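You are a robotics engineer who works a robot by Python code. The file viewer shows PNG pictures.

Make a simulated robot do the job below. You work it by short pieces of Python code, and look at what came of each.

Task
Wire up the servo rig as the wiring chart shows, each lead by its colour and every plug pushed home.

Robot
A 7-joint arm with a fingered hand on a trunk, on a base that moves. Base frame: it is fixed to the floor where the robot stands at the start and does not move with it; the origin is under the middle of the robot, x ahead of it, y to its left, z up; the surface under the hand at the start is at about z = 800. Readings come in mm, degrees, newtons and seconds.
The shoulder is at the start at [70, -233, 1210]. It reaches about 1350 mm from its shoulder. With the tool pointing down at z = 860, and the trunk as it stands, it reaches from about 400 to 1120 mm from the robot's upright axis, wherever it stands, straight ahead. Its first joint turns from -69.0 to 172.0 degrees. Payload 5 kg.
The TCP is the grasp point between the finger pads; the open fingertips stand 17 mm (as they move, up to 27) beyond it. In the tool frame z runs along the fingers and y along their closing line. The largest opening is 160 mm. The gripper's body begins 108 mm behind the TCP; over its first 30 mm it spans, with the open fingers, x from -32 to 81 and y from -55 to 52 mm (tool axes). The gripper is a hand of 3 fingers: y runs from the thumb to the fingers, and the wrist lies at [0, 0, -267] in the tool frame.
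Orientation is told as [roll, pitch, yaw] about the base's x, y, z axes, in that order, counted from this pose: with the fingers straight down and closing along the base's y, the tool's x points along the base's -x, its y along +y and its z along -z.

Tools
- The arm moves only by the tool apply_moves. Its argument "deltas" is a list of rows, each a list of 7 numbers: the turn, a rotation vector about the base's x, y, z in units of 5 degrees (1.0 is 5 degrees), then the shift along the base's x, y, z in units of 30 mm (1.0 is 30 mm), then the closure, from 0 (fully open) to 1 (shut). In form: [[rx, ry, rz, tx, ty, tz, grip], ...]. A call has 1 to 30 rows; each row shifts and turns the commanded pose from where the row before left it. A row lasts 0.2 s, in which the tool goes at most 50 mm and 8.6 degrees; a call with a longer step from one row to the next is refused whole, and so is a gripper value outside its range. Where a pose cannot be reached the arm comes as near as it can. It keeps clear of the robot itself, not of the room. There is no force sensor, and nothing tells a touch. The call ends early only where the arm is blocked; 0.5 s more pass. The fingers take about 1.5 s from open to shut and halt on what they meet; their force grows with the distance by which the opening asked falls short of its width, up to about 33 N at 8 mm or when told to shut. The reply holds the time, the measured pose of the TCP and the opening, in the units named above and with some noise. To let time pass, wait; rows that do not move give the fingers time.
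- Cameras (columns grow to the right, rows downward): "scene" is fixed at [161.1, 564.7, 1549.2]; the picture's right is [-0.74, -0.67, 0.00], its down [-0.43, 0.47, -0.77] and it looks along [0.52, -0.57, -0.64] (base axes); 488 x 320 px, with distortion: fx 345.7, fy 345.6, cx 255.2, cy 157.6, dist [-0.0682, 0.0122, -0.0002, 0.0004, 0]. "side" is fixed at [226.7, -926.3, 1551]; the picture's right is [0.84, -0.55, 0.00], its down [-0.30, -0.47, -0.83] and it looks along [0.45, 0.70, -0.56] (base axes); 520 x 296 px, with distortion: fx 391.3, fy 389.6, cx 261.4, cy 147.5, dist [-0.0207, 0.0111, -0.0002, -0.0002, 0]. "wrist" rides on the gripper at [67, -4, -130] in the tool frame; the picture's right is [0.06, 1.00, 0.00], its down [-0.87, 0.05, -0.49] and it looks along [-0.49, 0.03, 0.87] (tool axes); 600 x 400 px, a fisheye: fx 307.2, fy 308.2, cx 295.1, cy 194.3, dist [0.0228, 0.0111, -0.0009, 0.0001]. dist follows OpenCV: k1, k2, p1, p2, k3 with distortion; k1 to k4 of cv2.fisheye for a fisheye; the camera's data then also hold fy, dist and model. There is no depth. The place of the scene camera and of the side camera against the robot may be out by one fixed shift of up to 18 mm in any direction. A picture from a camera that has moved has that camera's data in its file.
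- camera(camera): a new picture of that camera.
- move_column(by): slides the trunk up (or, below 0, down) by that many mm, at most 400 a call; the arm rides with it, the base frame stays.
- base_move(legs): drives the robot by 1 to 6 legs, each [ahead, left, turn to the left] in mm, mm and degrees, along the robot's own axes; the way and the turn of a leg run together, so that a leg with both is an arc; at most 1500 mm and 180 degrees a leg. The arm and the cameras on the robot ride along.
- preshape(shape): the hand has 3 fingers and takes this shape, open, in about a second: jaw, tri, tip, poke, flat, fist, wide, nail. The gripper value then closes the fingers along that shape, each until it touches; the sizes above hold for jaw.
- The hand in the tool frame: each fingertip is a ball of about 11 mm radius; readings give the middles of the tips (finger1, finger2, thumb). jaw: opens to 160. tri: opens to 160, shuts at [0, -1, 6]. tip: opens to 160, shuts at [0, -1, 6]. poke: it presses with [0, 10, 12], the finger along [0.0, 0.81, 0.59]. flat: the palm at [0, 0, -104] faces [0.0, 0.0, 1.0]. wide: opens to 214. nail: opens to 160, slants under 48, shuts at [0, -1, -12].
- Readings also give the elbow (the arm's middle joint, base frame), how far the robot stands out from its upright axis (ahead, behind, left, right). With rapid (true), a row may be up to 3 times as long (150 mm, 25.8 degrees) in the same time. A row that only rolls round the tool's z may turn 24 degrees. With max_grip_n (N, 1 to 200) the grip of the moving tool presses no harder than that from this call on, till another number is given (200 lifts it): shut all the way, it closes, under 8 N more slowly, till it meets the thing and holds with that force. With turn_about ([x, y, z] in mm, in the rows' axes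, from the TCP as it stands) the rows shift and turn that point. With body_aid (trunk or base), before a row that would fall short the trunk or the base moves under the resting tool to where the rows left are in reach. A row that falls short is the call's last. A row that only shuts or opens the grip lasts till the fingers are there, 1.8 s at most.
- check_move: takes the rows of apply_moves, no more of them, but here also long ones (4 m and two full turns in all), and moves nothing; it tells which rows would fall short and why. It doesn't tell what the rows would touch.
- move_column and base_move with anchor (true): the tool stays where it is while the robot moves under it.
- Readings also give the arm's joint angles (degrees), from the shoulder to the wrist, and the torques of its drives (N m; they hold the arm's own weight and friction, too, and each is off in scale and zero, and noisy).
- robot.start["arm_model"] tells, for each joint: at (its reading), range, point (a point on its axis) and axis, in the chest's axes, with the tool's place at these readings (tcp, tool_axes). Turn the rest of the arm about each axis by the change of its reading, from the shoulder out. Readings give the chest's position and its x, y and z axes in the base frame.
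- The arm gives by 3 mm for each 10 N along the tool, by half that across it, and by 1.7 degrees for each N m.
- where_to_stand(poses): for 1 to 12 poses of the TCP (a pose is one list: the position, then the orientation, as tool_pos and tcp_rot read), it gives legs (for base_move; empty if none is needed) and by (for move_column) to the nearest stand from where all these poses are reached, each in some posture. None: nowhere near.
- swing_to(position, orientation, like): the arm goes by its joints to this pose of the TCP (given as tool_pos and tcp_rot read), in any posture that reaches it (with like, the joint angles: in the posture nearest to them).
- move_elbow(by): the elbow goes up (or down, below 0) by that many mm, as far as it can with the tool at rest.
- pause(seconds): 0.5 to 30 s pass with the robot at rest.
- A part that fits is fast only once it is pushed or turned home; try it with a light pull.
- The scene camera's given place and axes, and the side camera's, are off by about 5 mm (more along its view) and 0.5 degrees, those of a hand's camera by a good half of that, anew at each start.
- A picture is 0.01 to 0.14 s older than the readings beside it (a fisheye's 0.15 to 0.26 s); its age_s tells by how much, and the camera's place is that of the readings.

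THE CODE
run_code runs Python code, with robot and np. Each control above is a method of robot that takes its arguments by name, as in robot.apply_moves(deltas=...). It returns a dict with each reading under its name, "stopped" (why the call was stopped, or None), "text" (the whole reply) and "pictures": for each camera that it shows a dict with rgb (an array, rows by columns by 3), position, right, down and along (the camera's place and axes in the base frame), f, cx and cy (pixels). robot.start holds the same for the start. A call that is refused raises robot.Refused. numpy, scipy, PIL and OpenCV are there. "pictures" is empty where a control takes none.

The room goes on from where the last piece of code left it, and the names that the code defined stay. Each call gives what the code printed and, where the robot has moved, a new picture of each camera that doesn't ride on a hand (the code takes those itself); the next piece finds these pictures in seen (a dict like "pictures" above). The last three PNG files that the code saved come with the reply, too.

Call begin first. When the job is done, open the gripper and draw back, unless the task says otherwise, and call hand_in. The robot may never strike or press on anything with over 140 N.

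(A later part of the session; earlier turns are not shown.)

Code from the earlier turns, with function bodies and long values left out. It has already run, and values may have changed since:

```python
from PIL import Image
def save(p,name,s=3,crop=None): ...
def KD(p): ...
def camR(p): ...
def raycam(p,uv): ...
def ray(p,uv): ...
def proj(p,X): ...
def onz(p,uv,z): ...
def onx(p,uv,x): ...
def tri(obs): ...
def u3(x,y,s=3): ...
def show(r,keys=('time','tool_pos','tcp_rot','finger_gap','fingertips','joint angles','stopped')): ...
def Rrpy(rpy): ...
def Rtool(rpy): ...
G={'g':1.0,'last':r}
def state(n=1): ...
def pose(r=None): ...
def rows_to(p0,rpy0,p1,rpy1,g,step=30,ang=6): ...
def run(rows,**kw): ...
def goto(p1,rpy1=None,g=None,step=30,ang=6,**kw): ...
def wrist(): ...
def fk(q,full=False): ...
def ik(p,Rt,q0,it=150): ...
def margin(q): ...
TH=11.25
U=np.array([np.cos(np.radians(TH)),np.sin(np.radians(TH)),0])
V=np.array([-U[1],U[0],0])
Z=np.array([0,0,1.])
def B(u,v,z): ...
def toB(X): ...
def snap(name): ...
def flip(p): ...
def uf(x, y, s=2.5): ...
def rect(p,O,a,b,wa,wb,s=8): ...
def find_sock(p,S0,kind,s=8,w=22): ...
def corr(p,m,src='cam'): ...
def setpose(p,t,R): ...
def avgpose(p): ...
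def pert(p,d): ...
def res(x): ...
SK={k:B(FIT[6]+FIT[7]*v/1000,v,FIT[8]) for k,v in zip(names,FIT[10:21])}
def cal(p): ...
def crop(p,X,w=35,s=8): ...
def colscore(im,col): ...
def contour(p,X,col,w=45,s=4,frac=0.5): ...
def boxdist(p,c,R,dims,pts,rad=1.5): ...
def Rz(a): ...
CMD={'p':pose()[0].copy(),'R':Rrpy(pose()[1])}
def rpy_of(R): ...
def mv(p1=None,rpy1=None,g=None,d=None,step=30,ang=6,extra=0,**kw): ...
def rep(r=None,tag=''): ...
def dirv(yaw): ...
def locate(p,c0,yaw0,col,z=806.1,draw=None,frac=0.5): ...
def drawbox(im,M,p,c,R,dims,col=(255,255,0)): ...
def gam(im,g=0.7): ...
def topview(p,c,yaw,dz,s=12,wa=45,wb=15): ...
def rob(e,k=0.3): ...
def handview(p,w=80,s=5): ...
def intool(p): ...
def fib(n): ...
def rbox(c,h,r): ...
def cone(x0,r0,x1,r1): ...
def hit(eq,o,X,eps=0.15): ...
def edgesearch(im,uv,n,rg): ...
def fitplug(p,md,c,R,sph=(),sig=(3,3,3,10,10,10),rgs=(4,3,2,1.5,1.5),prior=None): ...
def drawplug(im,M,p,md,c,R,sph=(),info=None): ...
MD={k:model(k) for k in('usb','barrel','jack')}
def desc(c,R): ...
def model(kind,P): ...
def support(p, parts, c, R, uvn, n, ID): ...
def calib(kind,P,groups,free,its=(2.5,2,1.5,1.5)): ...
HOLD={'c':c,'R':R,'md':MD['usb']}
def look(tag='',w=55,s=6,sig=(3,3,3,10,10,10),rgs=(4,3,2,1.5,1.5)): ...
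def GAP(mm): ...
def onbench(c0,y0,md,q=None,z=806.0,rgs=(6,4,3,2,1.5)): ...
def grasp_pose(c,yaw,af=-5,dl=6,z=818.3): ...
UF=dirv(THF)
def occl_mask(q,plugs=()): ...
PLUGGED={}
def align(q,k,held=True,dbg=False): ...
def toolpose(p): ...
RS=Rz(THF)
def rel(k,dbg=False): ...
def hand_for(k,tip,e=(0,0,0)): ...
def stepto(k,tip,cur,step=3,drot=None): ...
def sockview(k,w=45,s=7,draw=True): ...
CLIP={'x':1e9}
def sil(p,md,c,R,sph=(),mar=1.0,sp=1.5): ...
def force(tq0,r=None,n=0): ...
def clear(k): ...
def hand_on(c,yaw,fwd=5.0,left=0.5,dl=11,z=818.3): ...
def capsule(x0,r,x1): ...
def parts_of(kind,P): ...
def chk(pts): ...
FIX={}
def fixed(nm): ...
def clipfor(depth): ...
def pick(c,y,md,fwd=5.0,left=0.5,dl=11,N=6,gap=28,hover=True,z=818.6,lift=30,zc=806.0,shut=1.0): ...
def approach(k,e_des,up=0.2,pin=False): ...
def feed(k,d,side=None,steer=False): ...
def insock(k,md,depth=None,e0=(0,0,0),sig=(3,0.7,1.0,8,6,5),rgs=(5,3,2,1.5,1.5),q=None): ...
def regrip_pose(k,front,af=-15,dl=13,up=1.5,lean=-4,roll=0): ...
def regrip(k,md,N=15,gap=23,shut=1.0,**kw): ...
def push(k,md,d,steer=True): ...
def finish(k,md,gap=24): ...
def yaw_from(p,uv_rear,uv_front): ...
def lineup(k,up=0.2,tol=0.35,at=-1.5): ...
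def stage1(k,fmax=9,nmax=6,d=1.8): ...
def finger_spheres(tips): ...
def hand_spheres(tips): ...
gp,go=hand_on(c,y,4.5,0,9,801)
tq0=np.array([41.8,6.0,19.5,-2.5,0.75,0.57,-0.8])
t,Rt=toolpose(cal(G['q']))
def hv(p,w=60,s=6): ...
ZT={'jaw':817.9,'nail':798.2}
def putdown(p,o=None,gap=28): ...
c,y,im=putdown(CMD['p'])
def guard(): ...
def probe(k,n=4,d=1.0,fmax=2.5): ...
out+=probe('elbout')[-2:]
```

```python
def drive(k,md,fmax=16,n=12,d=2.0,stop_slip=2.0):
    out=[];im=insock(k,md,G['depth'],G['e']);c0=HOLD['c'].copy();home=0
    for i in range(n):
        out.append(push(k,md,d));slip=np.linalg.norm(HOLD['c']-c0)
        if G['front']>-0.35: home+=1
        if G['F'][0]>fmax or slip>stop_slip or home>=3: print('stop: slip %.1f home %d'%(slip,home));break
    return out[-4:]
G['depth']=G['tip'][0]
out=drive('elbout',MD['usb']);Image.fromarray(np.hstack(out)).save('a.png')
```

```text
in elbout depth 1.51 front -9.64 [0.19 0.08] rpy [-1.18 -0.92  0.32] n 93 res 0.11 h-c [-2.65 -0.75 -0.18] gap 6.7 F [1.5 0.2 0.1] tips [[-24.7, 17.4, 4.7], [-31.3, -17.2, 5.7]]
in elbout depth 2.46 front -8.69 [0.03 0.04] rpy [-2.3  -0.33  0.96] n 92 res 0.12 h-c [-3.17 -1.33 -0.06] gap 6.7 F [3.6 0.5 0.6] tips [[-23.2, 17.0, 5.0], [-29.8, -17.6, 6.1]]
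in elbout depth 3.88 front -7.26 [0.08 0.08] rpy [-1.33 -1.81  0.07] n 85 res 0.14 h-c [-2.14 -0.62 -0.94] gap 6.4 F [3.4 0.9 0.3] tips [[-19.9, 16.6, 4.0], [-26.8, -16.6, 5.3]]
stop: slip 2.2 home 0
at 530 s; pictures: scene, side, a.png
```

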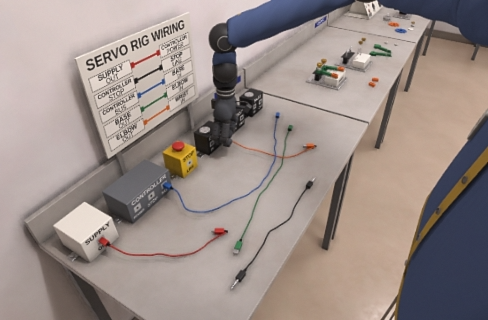

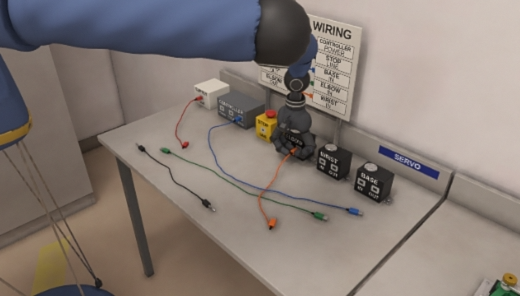

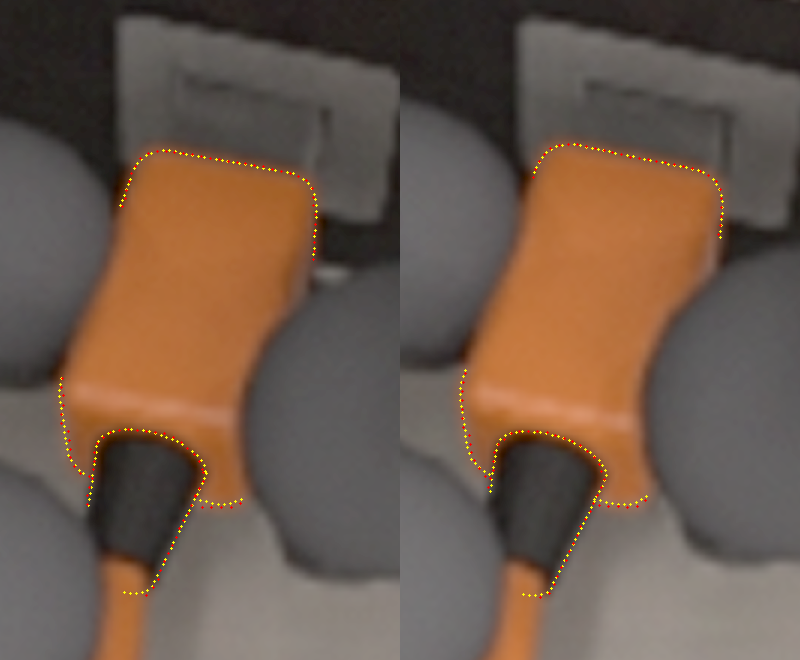

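```python
TIPS={'jaw':([-15,15.5,6.3],[0,-16,4.5]),'nail':([-15,14.2,-11.5],[0,-17.5,-13.5])}
def regrip_pose(k,front,af=-15,dl=12,up=1.5,lean=-4,roll=0,side=0.3):
    o=rpy_of(RS@Rrpy([roll,lean,0])@Rz(dl));Rt=Rtool(o)
    f2=Rt@TIPS[G['shape']][0];th=Rt@TIPS[G['shape']][1];a=RS.T@f2;b=RS.T@th
    loc=np.array([front+af-a[0],side-(a[1]+b[1])/2,up-(a[2]+b[2])/2])
    return SK[k]+RS@loc,o
mv(d=-UF*1.2)
out=regrip('elbout',MD['usb'],N=14,af=-15.5)
Image.fromarray(np.hstack(out)).save('a.png')
out=drive('elbout',MD['usb'],fmax=19,stop_slip=2.5);Image.fromarray(np.hstack(out)).save('b.png')
```

```text
in elbout depth 3.78 front -7.37 [0.05 0.05] rpy [ 0.32 -1.26  1.29] n 149 res 0.18 h-c [-1.82 -0.35 -0.74] gap 21.5 F [-0.5  0.2  1.2] tips [[-22.0, 25.7, 5.2], [-26.7, -22.8, 5.7]]
in elbout depth 3.83 front -7.32 [0.02 0.11] rpy [-0.53 -1.44  1.34] n 151 res 0.16 h-c [-2.01  0.41 -0.86] gap 21.5 F [ 0.2 -0.  -0. ] tips [[-24.2, 25.8, 0.7], [-29.9, -22.6, 2.0]]
in elbout depth 3.77 front -7.37 [0.03 0.08] rpy [-0.66 -1.15  1.43] n 151 res 0.17 h-c [-1.3   0.23 -0.5 ] gap 21.5 F [ 0.1  0.1 -0.1] tips [[-23.2, 24.9, 1.2], [-29.0, -23.5, 2.5]]
in elbout depth 4.13 front -7.01 [-0.05  0.04] rpy [-0.41 -2.74  3.6 ] n 90 res 0.16 h-c [-1.34 -0.01 -0.56] gap 4.5 F [ 0.7  1.1 -1.4] tips [[-21.8, 14.2, 1.3], [-29.8, -18.8, 1.4]]
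in elbout depth 4.05 front -7.10 [-0.05  0.07] rpy [-0.35 -2.59  3.49] n 90 res 0.16 h-c [-1.35  0.04 -0.54] gap 4.5 F [0.  0.5 0.4] tips [[-21.8, 14.3, 1.3], [-29.8, -18.7, 1.4]]
in elbout depth 4.08 front -7.06 [0.08 0.04] rpy [-2.28 -2.16  3.94] n 87 res 0.17 h-c [-3.08 -0.86 -1.06] gap 4.5 F [ 3.5  1.2 -1. ] tips [[-21.6, 14.2, 1.4], [-29.5, -18.8, 1.5]]
in elbout depth 4.88 front -6.27 [-0.04  0.08] rpy [-1.01 -1.26  3.27] n 86 res 0.17 h-c [-4.14 -1.34 -1.05] gap 4.4 F [ 5.3  1.6 -0.3] tips [[-20.6, 14.5, 2.0], [-28.6, -18.5, 2.1]]
in elbout depth 5.88 front -5.26 [-0.06  0.07] rpy [-1.46 -1.22  2.67] n 84 res 0.16 h-c [-5.11 -1.75 -1.19] gap 4.4 F [ 8.9  2.1 -1. ] tips [[-19.8, 14.3, 2.7], [-27.6, -18.1, 2.3]]
in elbout depth 7.19 front -3.96 [0.08 0.08] rpy [-1.92 -1.39  1.57] n 82 res 0.13 h-c [-5.73 -1.76 -1.39] gap 4.4 F [12.3  3.8  0. ] tips [[-18.4, 15.1, 2.8], [-26.2, -17.3, 2.4]]
in elbout depth 10.32 front -0.83 [0.23 0.04] rpy [-3.14 -0.52  0.51] n 88 res 0.15 h-c [-4.63 -1.56 -1.46] gap 4.3 F [8.8 2.9 1.9] tips [[-15.3, 15.8, 3.1], [-23.1, -16.6, 2.6]]
in elbout depth 11.04 front -0.11 [ 0.2  -0.04] rpy [-3.   -0.74  0.59] n 88 res 0.15 h-c [-6.04 -1.83 -1.47] gap 4.3 F [9.8 3.  0.1] tips [[-14.7, 15.7, 3.2], [-22.5, -16.7, 2.8]]
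in elbout depth 11.34 front 0.19 [0.22 0.03] rpy [-1.91 -0.78 -0.1 ] n 87 res 0.16 h-c [-7.6  -1.7  -1.59] gap 4.3 F [13.7  4.1 -0.3] tips [[-14.2, 16.1, 3.3], [-22.1, -16.3, 2.9]]
in elbout depth 11.46 front 0.32 [ 0.24 -0.01] rpy [-2.9   0.04  0.42] n 86 res 0.12 h-c [-8.94 -1.99 -1.74] gap 4.4 F [21.   2.6  1.5] tips [[-13.6, 15.8, 3.3], [-21.3, -16.7, 2.9]]
stop: slip 1.4 home 3
at 547 s; pictures: scene, side, a.png, b.png
```

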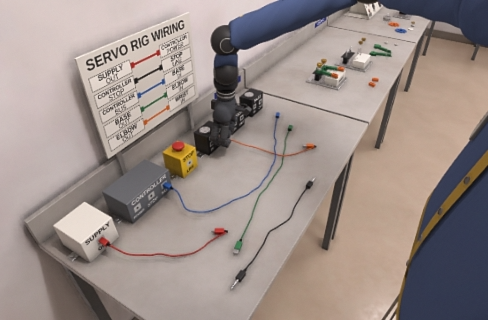

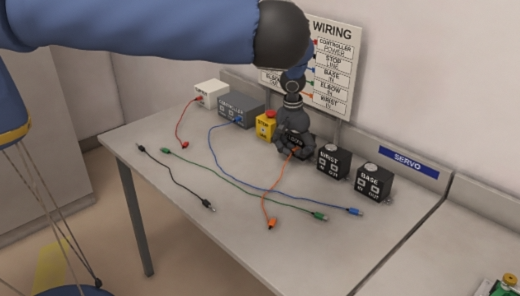

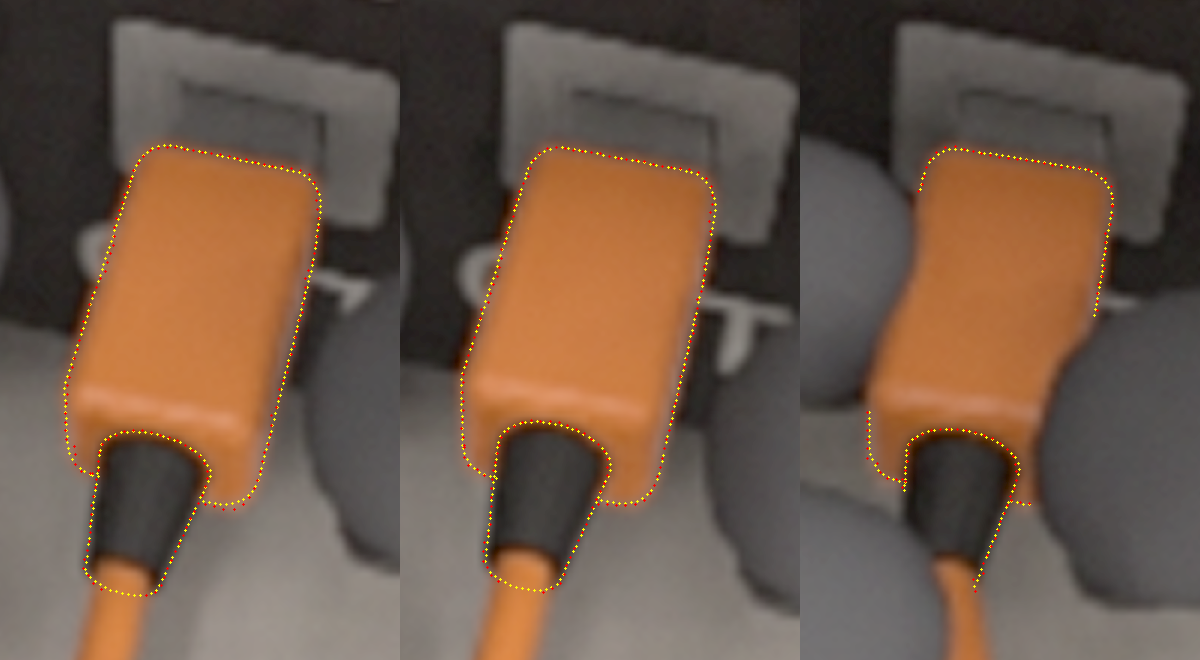

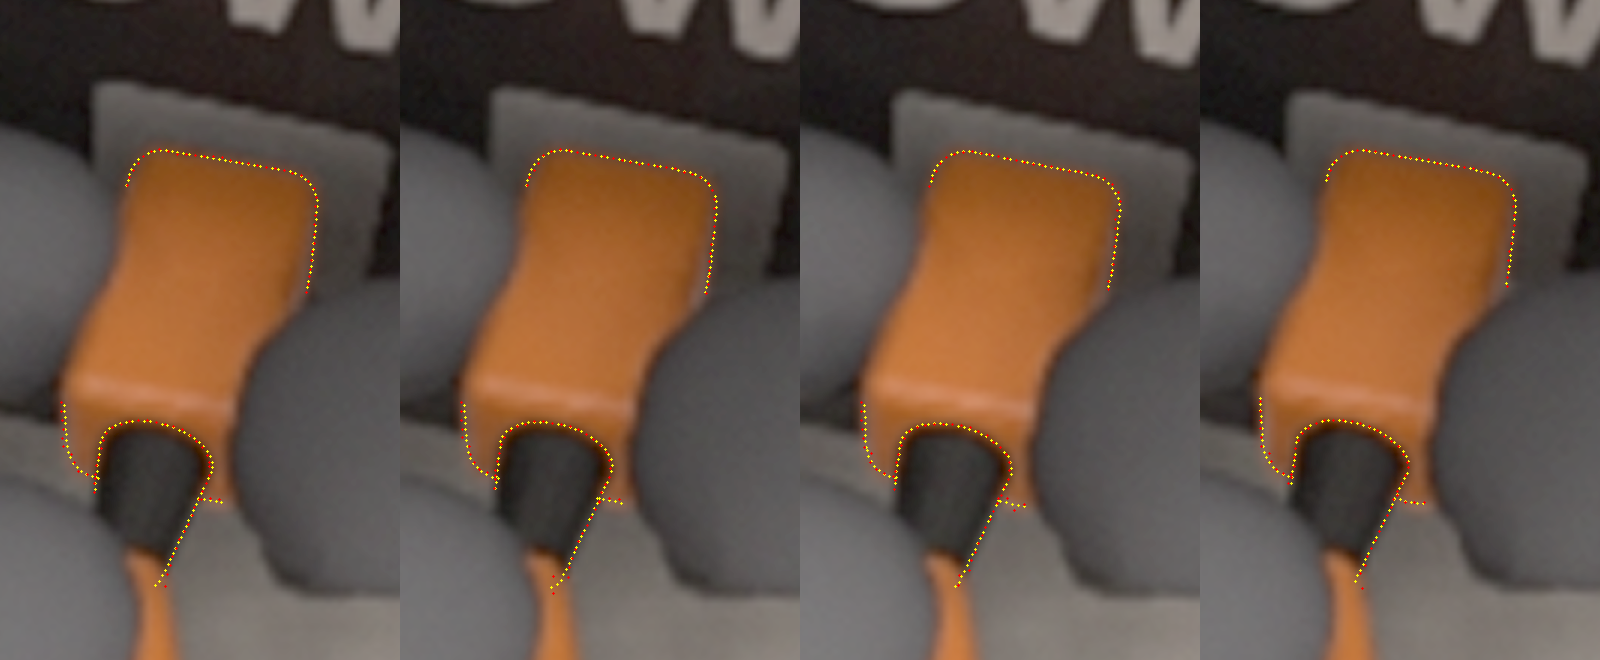

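```python
def finish(k,md,gap=24):
    out=[]
    for i in range(5):
        F=G['F'][0]
        if F<-1.0: break
        mv(d=-UF*float(np.clip((F+2)/3.2,0.8,5)),step=2);im=insock(k,md,None,G['e'])
    out.append(im)
    mv(g=GAP(gap));out.append(insock(k,md,None,G['e']))
    mv(d=-UF*6+Z*30,step=10);out.append(insock(k,md,None,G['e']));PLUGGED[k]=md
    mv(d=-UF*30+Z*40,step=15)
    return out
out=finish('elbout',MD['usb']);Image.fromarray(np.hstack(out)).save('a.png')
c0=tri([(FIX['scene'],(310,145.5)),(FIX['side'],(272,224))])[0];print(toB(c0))
mv(np.r_[c0[:2],880],[0,0,TH],GAP(60));q=snap('o5');save(flip(q),'b.png',2)
```

```text
in elbout depth 11.52 front 0.37 [ 0.26 -0.03] rpy [-2.76 -0.38 -0.13] n 88 res 0.15 h-c [-4.57 -1.75 -1.73] gap 4.4 F [7.2 3.1 1.1] tips [[-14.2, 16.0, 3.3], [-22.0, -16.4, 2.9]]
in elbout depth 11.45 front 0.30 [0.3  0.03] rpy [-1.8  -0.21 -0.23] n 87 res 0.15 h-c [-2.17 -1.61 -1.41] gap 4.3 F [0.5 4.  2.5] tips [[-14.7, 16.2, 3.6], [-22.4, -16.3, 3.2]]
in elbout depth 11.33 front 0.18 [0.3  0.12] rpy [-1.43 -0.01 -0.28] n 87 res 0.15 h-c [-1.37 -1.6  -1.37] gap 4.3 F [0.5 3.9 1.7] tips [[-14.7, 16.2, 3.7], [-22.4, -16.3, 3.2]]
in elbout depth 11.42 front 0.28 [0.37 0.03] rpy [-2.21 -0.01 -0.21] n 87 res 0.13 h-c [-0.76 -1.56 -1.18] gap 4.2 F [-2.   3.5  2.5] tips [[-14.9, 16.2, 3.9], [-22.6, -16.2, 3.4]]
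in elbout depth 11.20 front 0.05 [0.2  0.13] rpy [-0.36 -0.04 -0.36] n 132 res 0.21 h-c [-1.5   0.22 -0.89] gap 24.2 F [ 0.  -0.3  1.1] tips [[-17.3, 29.6, 3.3], [-22.1, -19.1, 4.2]]
in elbout depth 11.46 front 0.32 [0.11 0.09] rpy [-1.19 -0.73 -0.65] n 111 res 0.13 h-c [-1.11 -0.17 -0.52] gap 24.2 F [-0.2 -0.   0.3] tips [[-22.9, 29.2, 33.7], [-27.8, -19.5, 34.6]]
[ 588.38 -436.2   806.02]
at 559 s; pictures: scene, side, a.png, b.png
```

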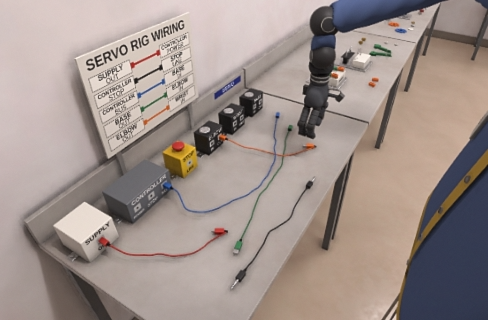

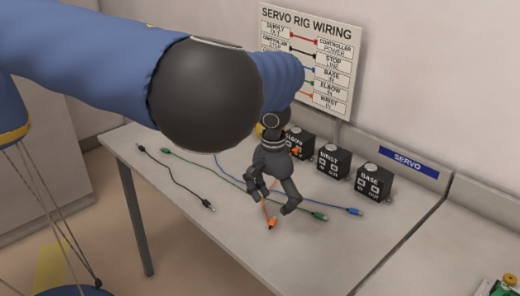

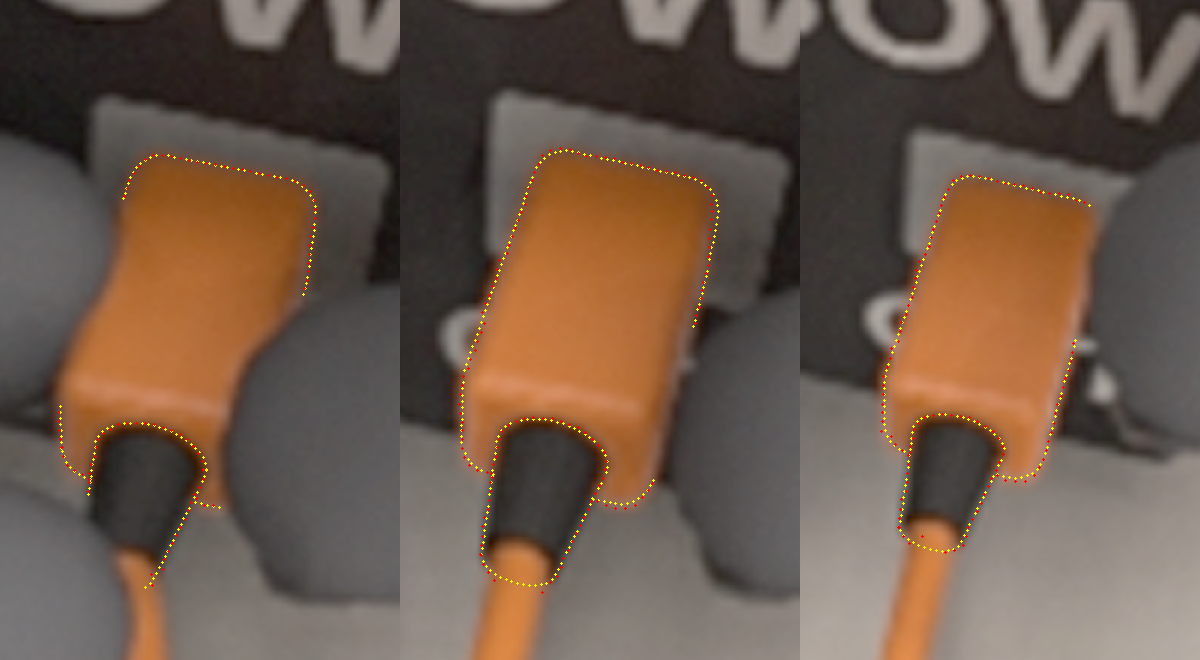

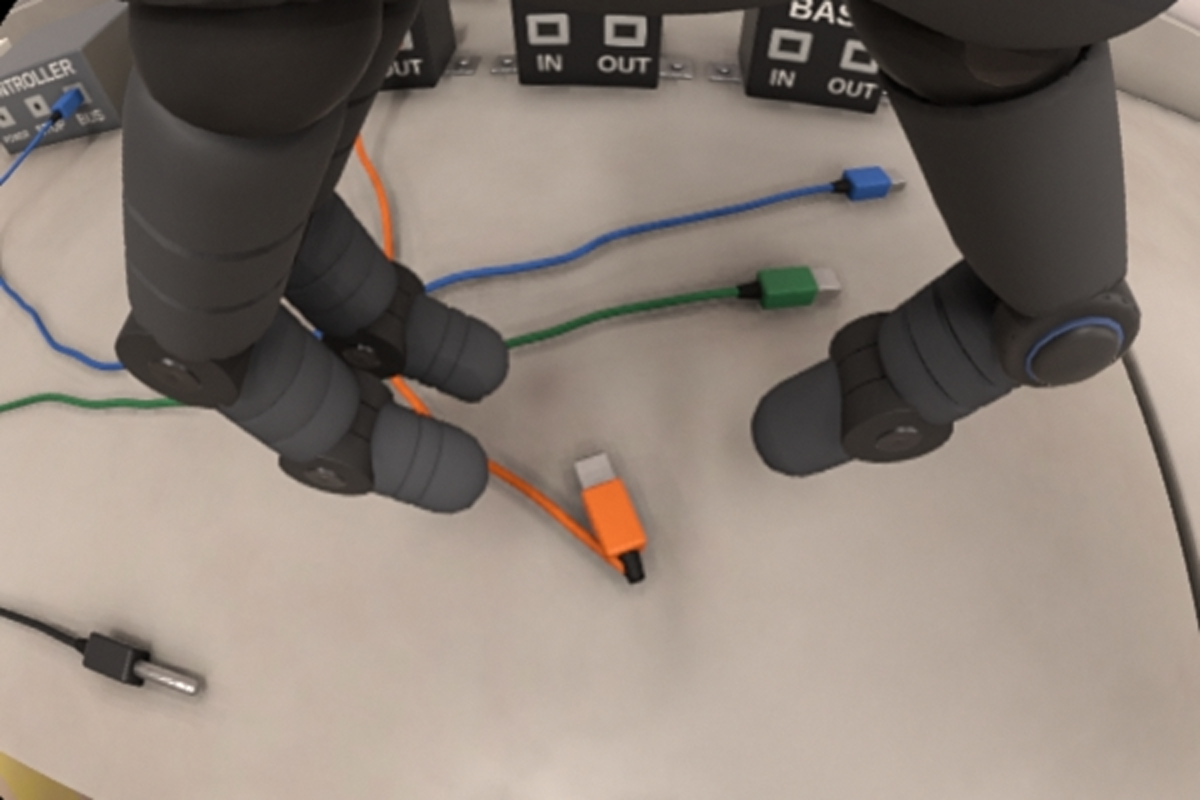

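```python
p=cal(q);c0=onz(p,[uf(614,518,2)],808)[0];y0=yaw_from(p,uf(636,580,2),uf(591,458,2));print(toB(c0),y0,'cable dir',yaw_from(p,uf(625,570,2),uf(500,470,2)))
def swivel(c0,y0,md,turn,shift=np.zeros(3),zc=806.0):
    out=[];CLIP['x']=1e9
    gp,go=hand_on(c0,y0,2,-1,5,ZT['nail']+5.5);mv(gp+[0,0,25],go,GAP(28),ang=8)
    c,y,im=onbench(c0,y0,md,z=zc);out.append(im);t,Rt=toolpose(cal(G['q']));off=t-CMD['p']
    gp,go=hand_on(c,y,2,-1,5,ZT['nail']+5.5);mv(gp-off,go,step=6)
    r=mv(g=GAP(8),max_grip_n=3);print(r['finger_gap'])
    piv=c-dirv(y)*23;n=int(abs(turn)//10)+1;rows=[];p0=CMD['p'].copy();o0=np.array(go,float)
    for i in range(1,n+1):
        a=turn*i/n;p1=piv+Rz(a)@(gp-off-piv)+shift*i/n;o1=np.array(go)+[0,0,a];rows+=rows_to(p0,o0,p1,o1,G['g'],10,6);p0,o0=p1,o1
    run(rows);CMD['p']=p0;CMD['R']=Rrpy(o0)
    mv(g=GAP(28));mv(d=[0,0,20]);c=piv+Rz(turn)@(c-piv)+shift
    c,y,im=onbench(c,y+turn,md,z=zc);out.append(im)
    return c,y,out
c,y,out=swivel(c0,y0,MD['usb'],-115,shift=-V*5)
Image.fromarray(np.hstack(out)).save('a.png');save(flip(G['q']),'b.png',2)
```

```text
[ 588.49 -434.21  808.  ] 33.91834519861685 cable dir 65.72780676669282
bench plug [ 589.62 -434.02  805.97] [ 0.04 -0.17 35.64] n 167 res 0.23
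12.7
bench plug [ 568.79 -470.85  805.96] [ -0.03   0.48 -83.18] n 77 res 0.26
at 571 s; pictures: scene, side, a.png, b.png
```

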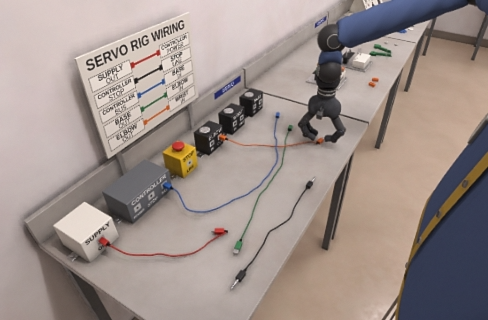

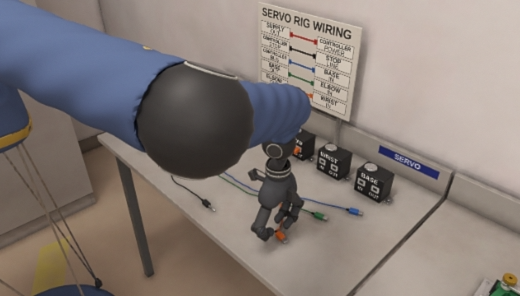

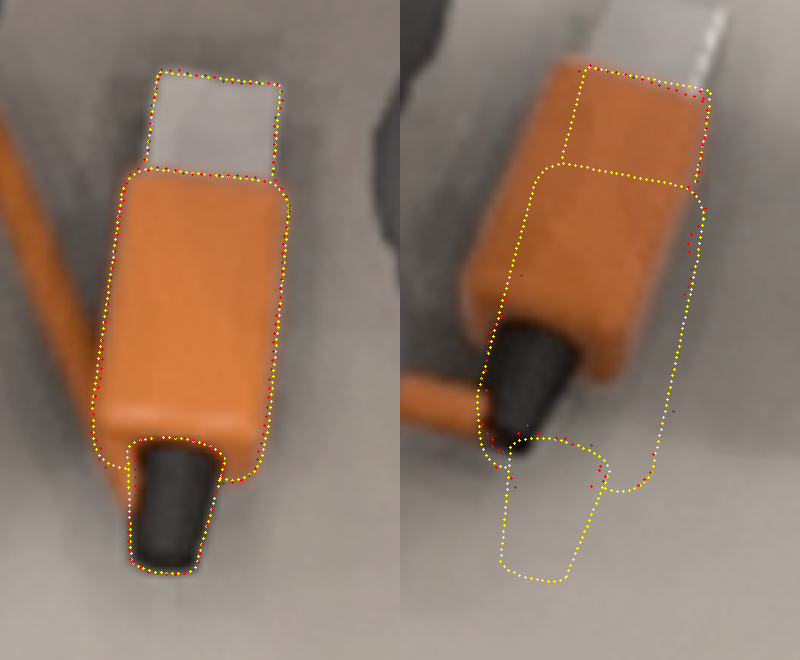

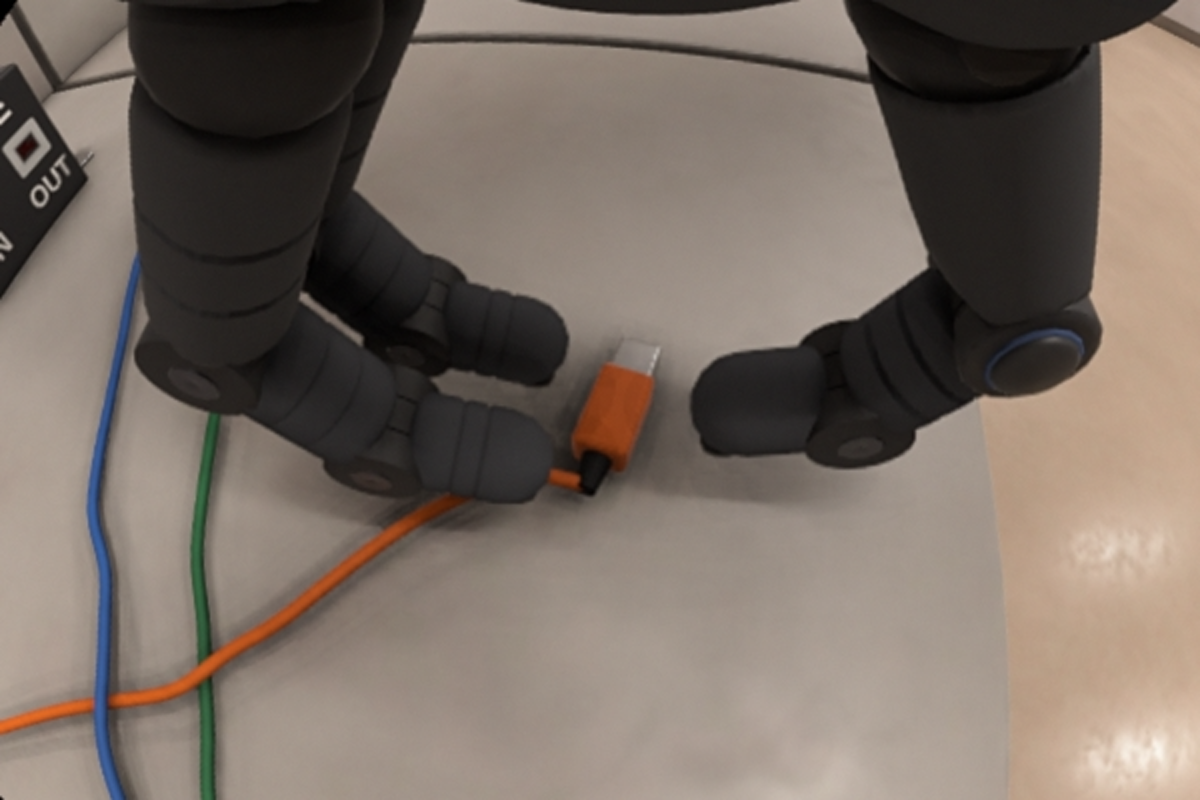

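```python
q=G['q'];p=cal(q);print(G['last']['joint angles'])
c0=onz(p,[uf(614,412,2)],809)[0];y0=yaw_from(p,uf(590,490,2),uf(640,345,2))
c,y,im=onbench(c0,y0,MD['usb'],q)
out=[im]+pick(c,y,MD['usb'],fwd=12,left=-2.5,dl=11,hover=True,lift=16,N=8,z=ZT['nail'],shut=GAP(3.5),gap=25)
Image.fromarray(np.hstack(out)).save('a.png');save(flip(G['q']),'b.png',2)
```

```text
[75.6, 80.4, -101.8, 110.2, -66.7, -11.6, 113.2]
bench plug [ 570.81 -481.31  805.97] [  0.38   0.56 -89.74] n 165 res 0.23
bench plug [ 570.98 -481.44  805.98] [  0.14   0.33 -89.9 ] n 163 res 0.23
bench plug [ 570.96 -481.15  805.93] [  0.17   0.43 -89.78] n 185 res 0.23
bench plug [ 570.59 -484.44  805.99] [  0.29  -0.26 -89.27] n 148 res 0.3
before closing fwd,left,up [15.27 -2.82  5.15] rpy [  0.24   0.13 -10.34] z 800.8
closed t 578.2 fwd,left,up [15.07 -1.    5.57] rpy [-3.11 -4.21 -2.49] n 108 res 0.25 gap 12.8 [[15.2, 16.6, -13.4], [-15.0, 15.1, -12.1], [-0.3, -18.0, -13.7]]
lifted t 581.5 fwd,left,up [14.38 -1.83  6.99] rpy [ -7.73 -20.48 -14.3 ] n 123 res 0.19 gap 8.7 [[15.5, 14.0, -13.0], [-15.7, 14.0, -11.4], [0.1, -15.9, -14.0]]
at 581 s; pictures: scene, side, a.png, b.png
```

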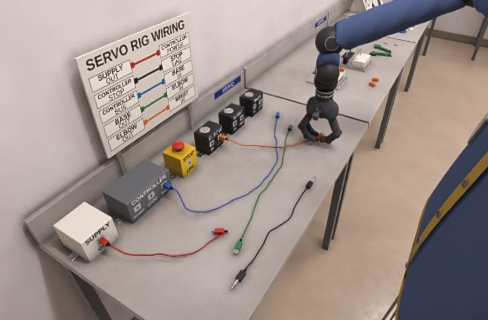

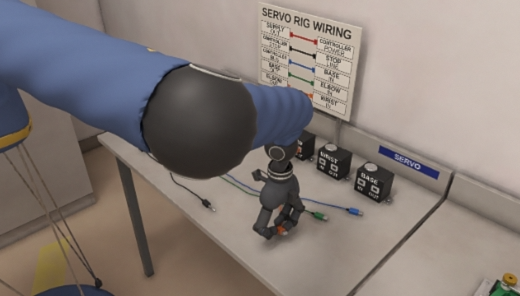

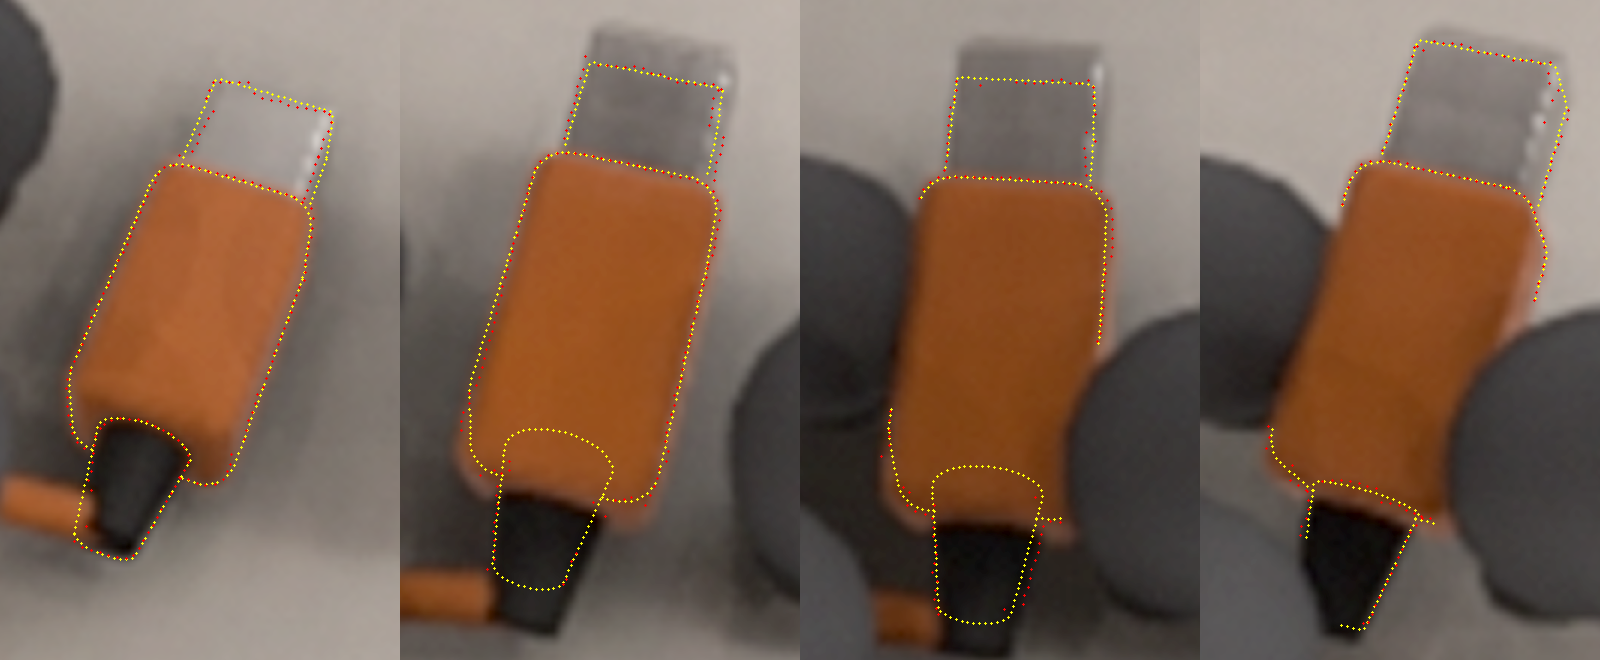

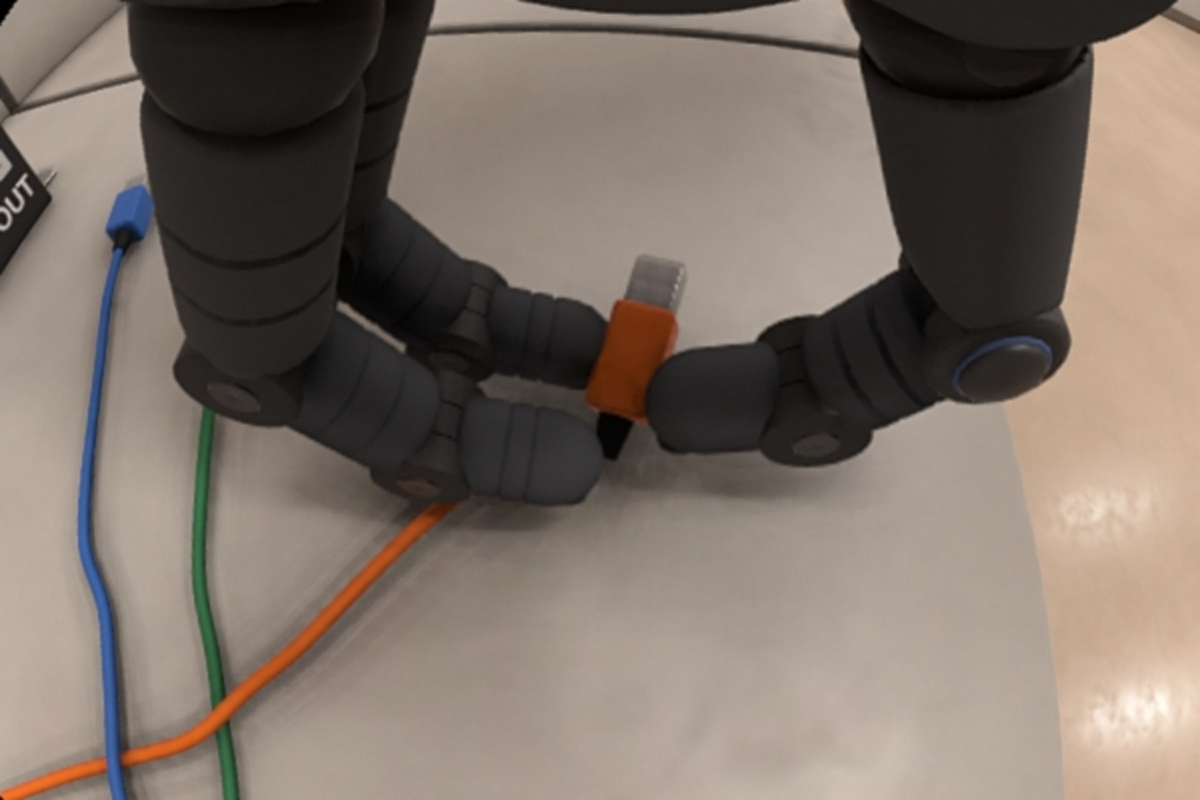

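```python
z=ZT['nail']+24;out=[]
for p_,o in [((610,-470,z),-70),((680,-450,z),-45),((740,-425,z),-10),((790,-395,z),TH+10)]:
    mv(B(*p_),[0,0,o],step=8,ang=4);out.append(look(sig=(2,2,1,10,10,10)))
    if G['last']['finger_gap']<4: print('lost');break
Image.fromarray(np.hstack(out)).save('a.png');save(flip(G['q']),'b.png',2)
```

```text
t 583.2 fwd,left,up [11.85 -1.7  10.12] rpy [ -2.13 -27.42 -15.76] n 144 res 0.16 gap 8.7 [[15.5, 14.0, -13.0], [-15.7, 14.0, -11.4], [0.1, -15.9, -14.0]]
 t 586.1 fwd,left,up [11.71 -1.78 10.4 ] rpy [ -2.57 -29.   -16.11] n 147 res 0.23 gap 8.7 [[15.5, 14.0, -13.0], [-15.7, 14.0, -11.4], [0.1, -15.9, -14.0]]
 t 588.9 fwd,left,up [11.54 -1.69 10.38] rpy [ -3.91 -24.38 -15.4 ] n 128 res 0.14 gap 8.7 [[15.5, 14.0, -13.0], [-15.7, 14.0, -11.4], [0.1, -15.9, -14.0]]
 t 591.3 fwd,left,up [11.54 -1.71 10.32] rpy [ -4.04 -23.56 -15.4 ] n 129 res 0.13 gap 8.7 [[15.5, 14.0, -13.0], [-15.7, 14.0, -11.4], [0.1, -15.9, -14.0]]
at 591 s; pictures: scene, side, a.png, b.png
```

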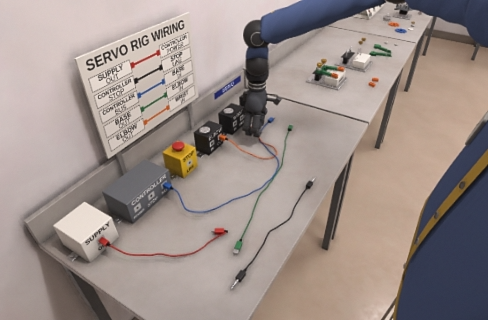

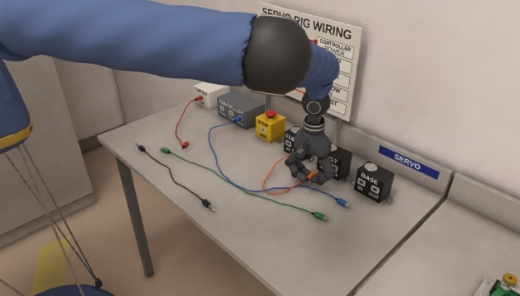

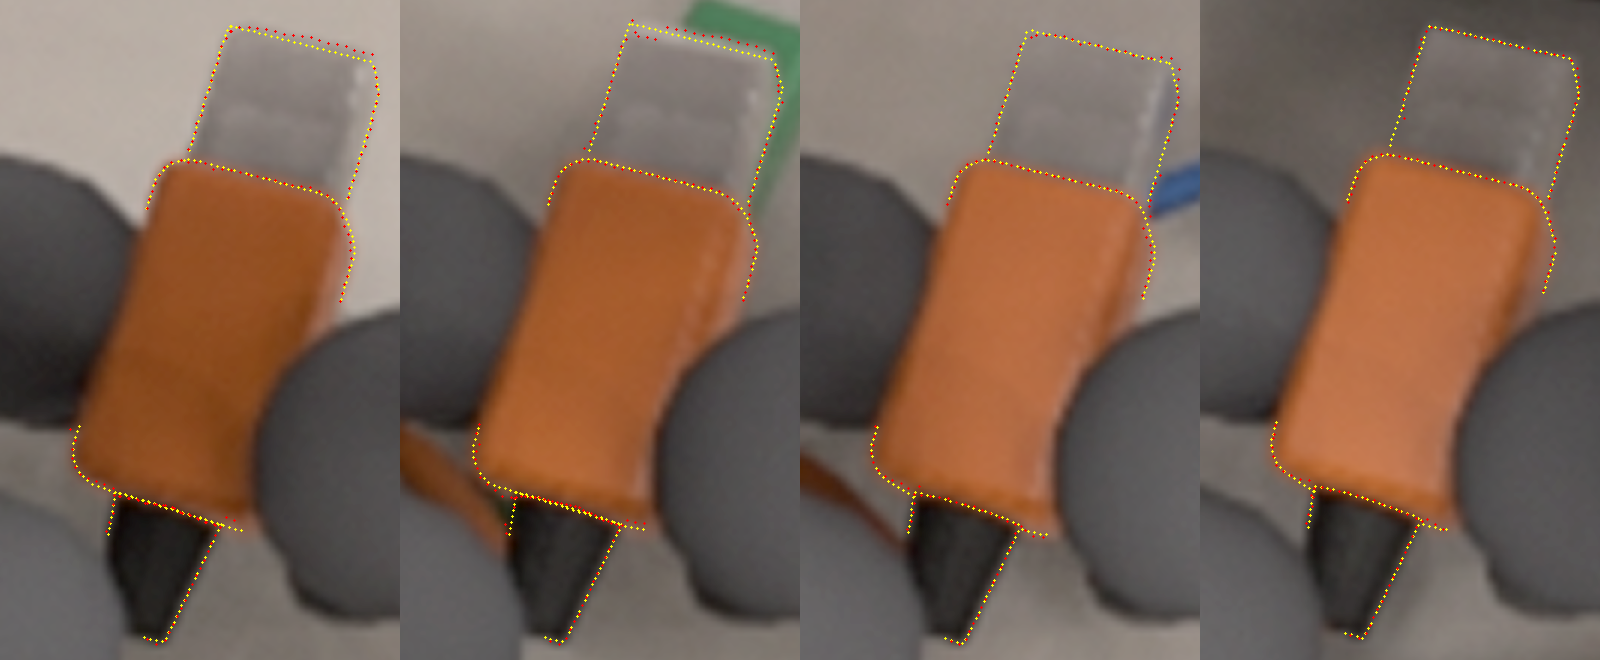

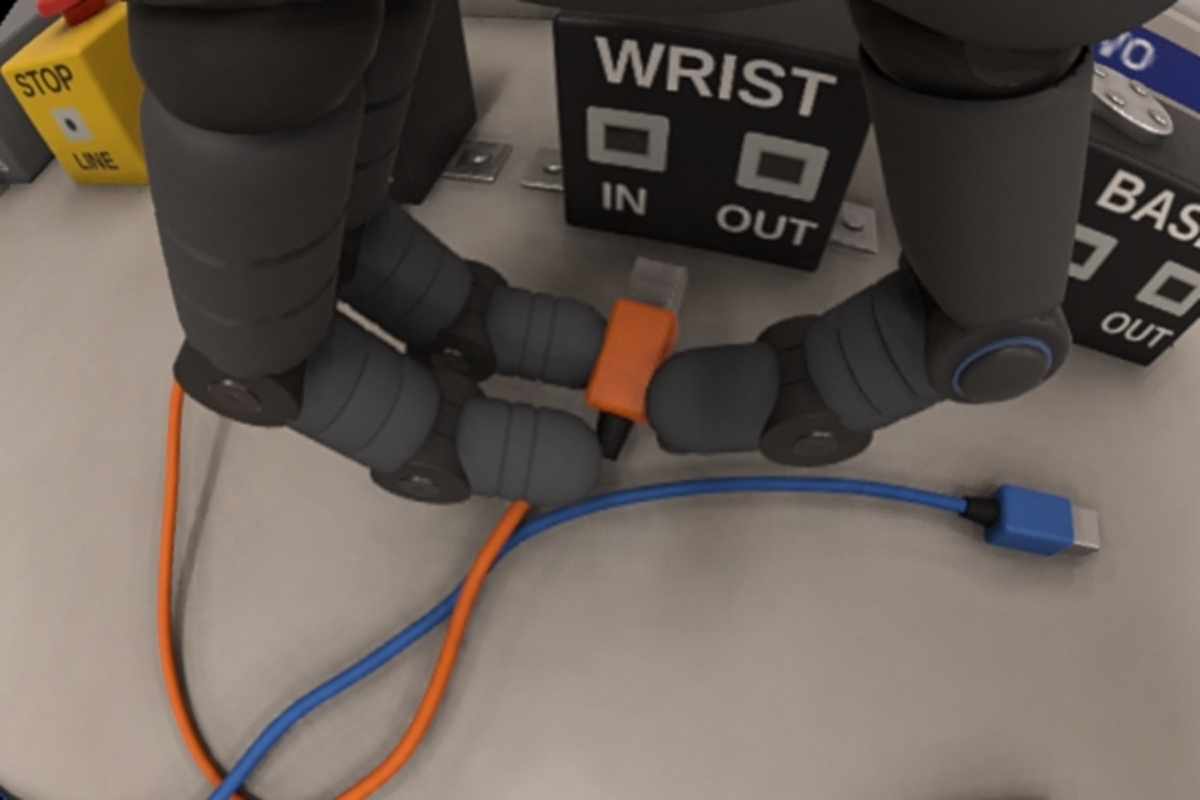

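```python
mv(B(812,-385,ZT['nail']+24),step=8);mv(B(812,-385,ZT['nail']+8),step=4);mv(B(812,-385,ZT['nail']+4.5),step=2);mv(g=GAP(28));mv(d=[0,0,30],step=8)
q=snap('t');save(flip(q),'b.png',2)
mv(d=-U*25+Z*20,g=GAP(70));q=snap('t');save(flip(q),'c.png',2)
```

```text
at 599 s; pictures: scene, side, b.png, c.png
```

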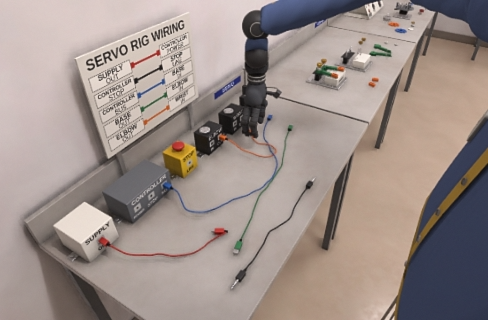

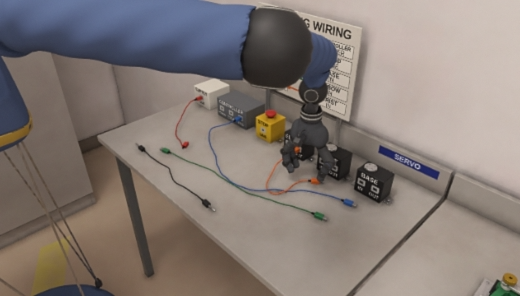

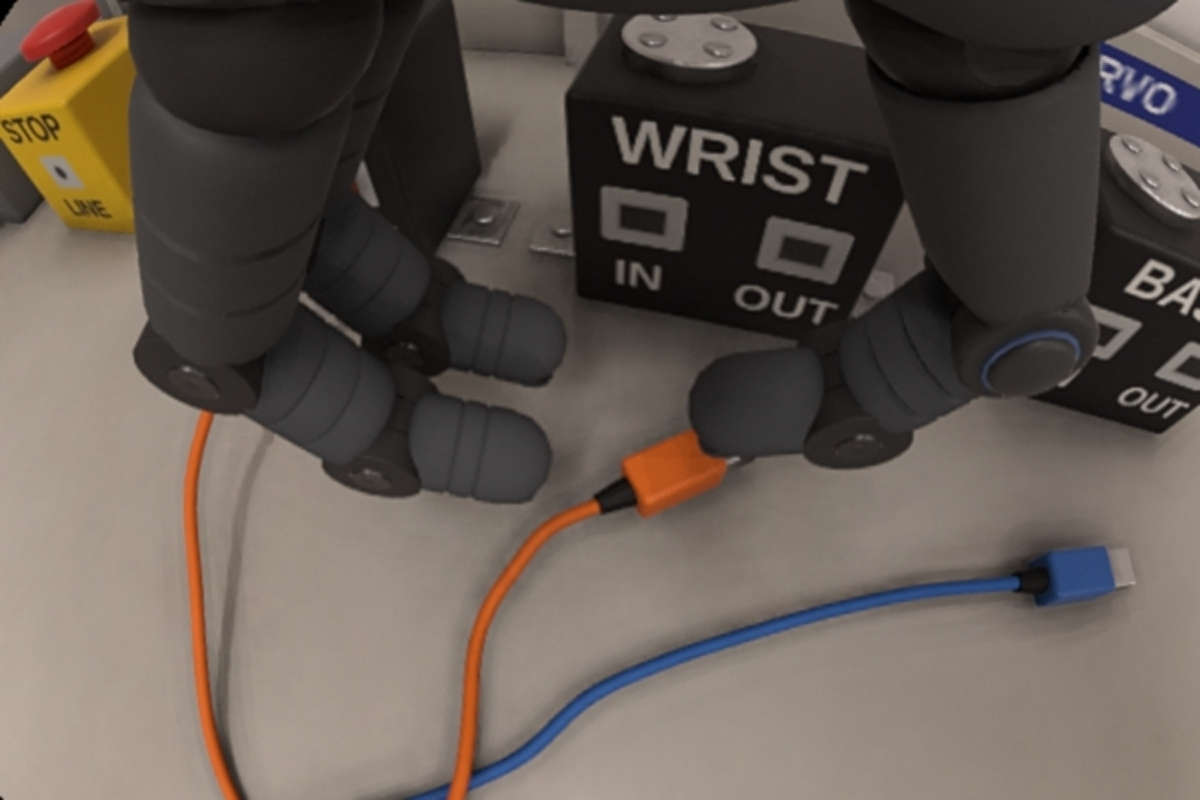

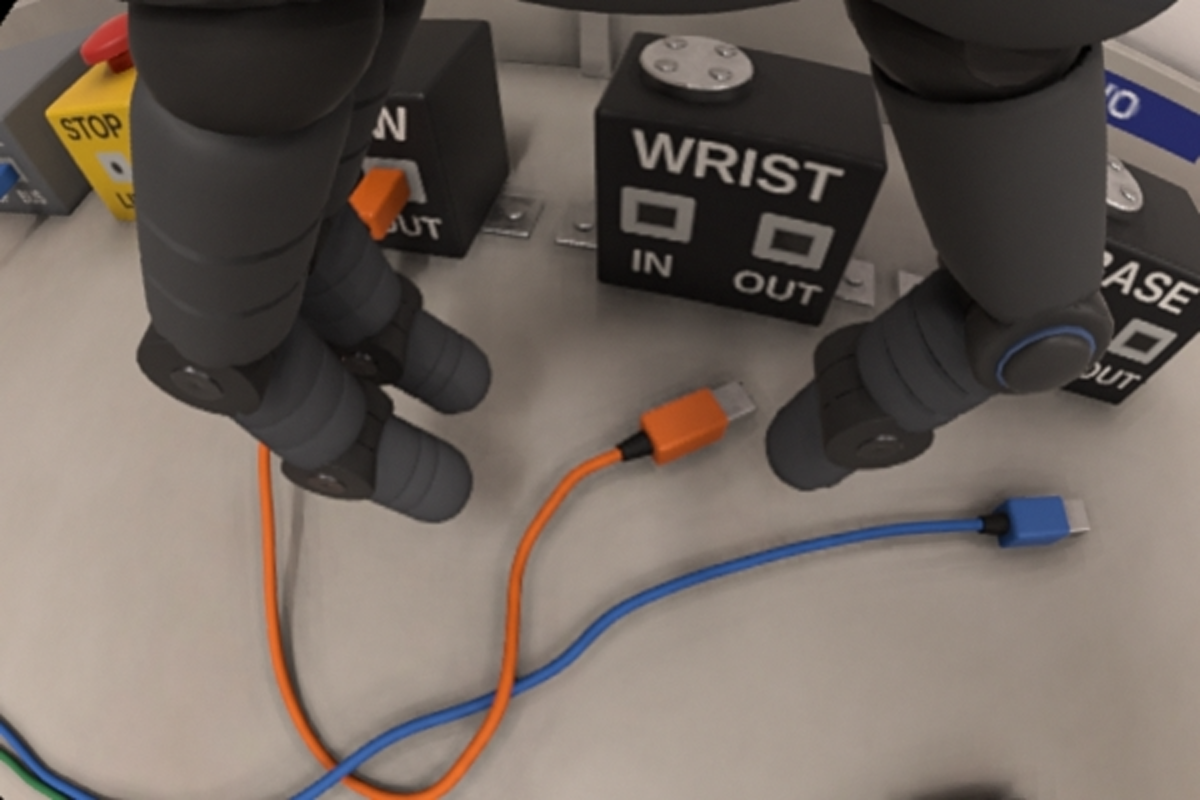

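```python
BOXES=[(250.6+49,250.6-49),(65.2+83,65.2-83),(-110+37,-110-37),(-232+21,-232-67),(-377+21,-377-67),(-521.8+21,-521.8-67)]
def chain(shape,gap):
    h=(gap-12)/2
    if shape=='nail':
        f=[(15.3+h,-12,10.5),(42+h,-19,12),(66+h*0.7,-55,14),(40,-110,14)];t=[(-18-h,-14,11.7),(-42-h,-20,13.5),(-66-h*0.7,-56,17),(-40,-110,14)]
    else:
        f=[(16.2+h,6,10.5),(37+h,-9.5,12),(54+h*0.7,-49.5,14),(40,-110,14)];t=[(-18.4-h,5.3,11.7),(-31.5-h,-14.5,13.5),(-57-h*0.7,-51,17),(-40,-110,14)]
    out=[]
    for x,ch in((15,f),(-15,f),(0,t)):
        ch=np.array(ch)
        for j in range(3):
            for a in np.linspace(0,1,8): q=ch[j]*(1-a)+ch[j+1]*a;out.append([x,q[0],q[1],q[2]])
    return np.array(out)
def boxclear(p,o,gap,shape=None):
    C=chain(shape or G['shape'],gap);X=toB(p+C[:,:3]@Rtool(o).T);best=1e9
    for l,r_ in BOXES:
        d=np.maximum(np.maximum(np.array([871,r_,790])-X,X-np.array([950,l,880])),0);best=min(best,(np.linalg.norm(d,axis=1)-C[:,3]).min())
    return round(best,1)
p=cal(q);c0=onz(p,[uf(683,425,2)],809)[0];y0=yaw_from(p,uf(622,452,2),uf(745,400,2))
c,y,im=onbench(c0,y0,MD['usb'],q)
for dl in (5,12,22): print(dl,boxclear(*hand_on(c,y,4,-1,dl,ZT['nail']+5),28))
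Image.fromarray(im).save('a.png')
```

```text
bench plug [ 815.   -399.03  805.9 ] [  0.22   0.79 -39.58] n 143 res 0.15
5 -14.0
12 -8.3
22 3.4
at 599 s; pictures: a.png
```

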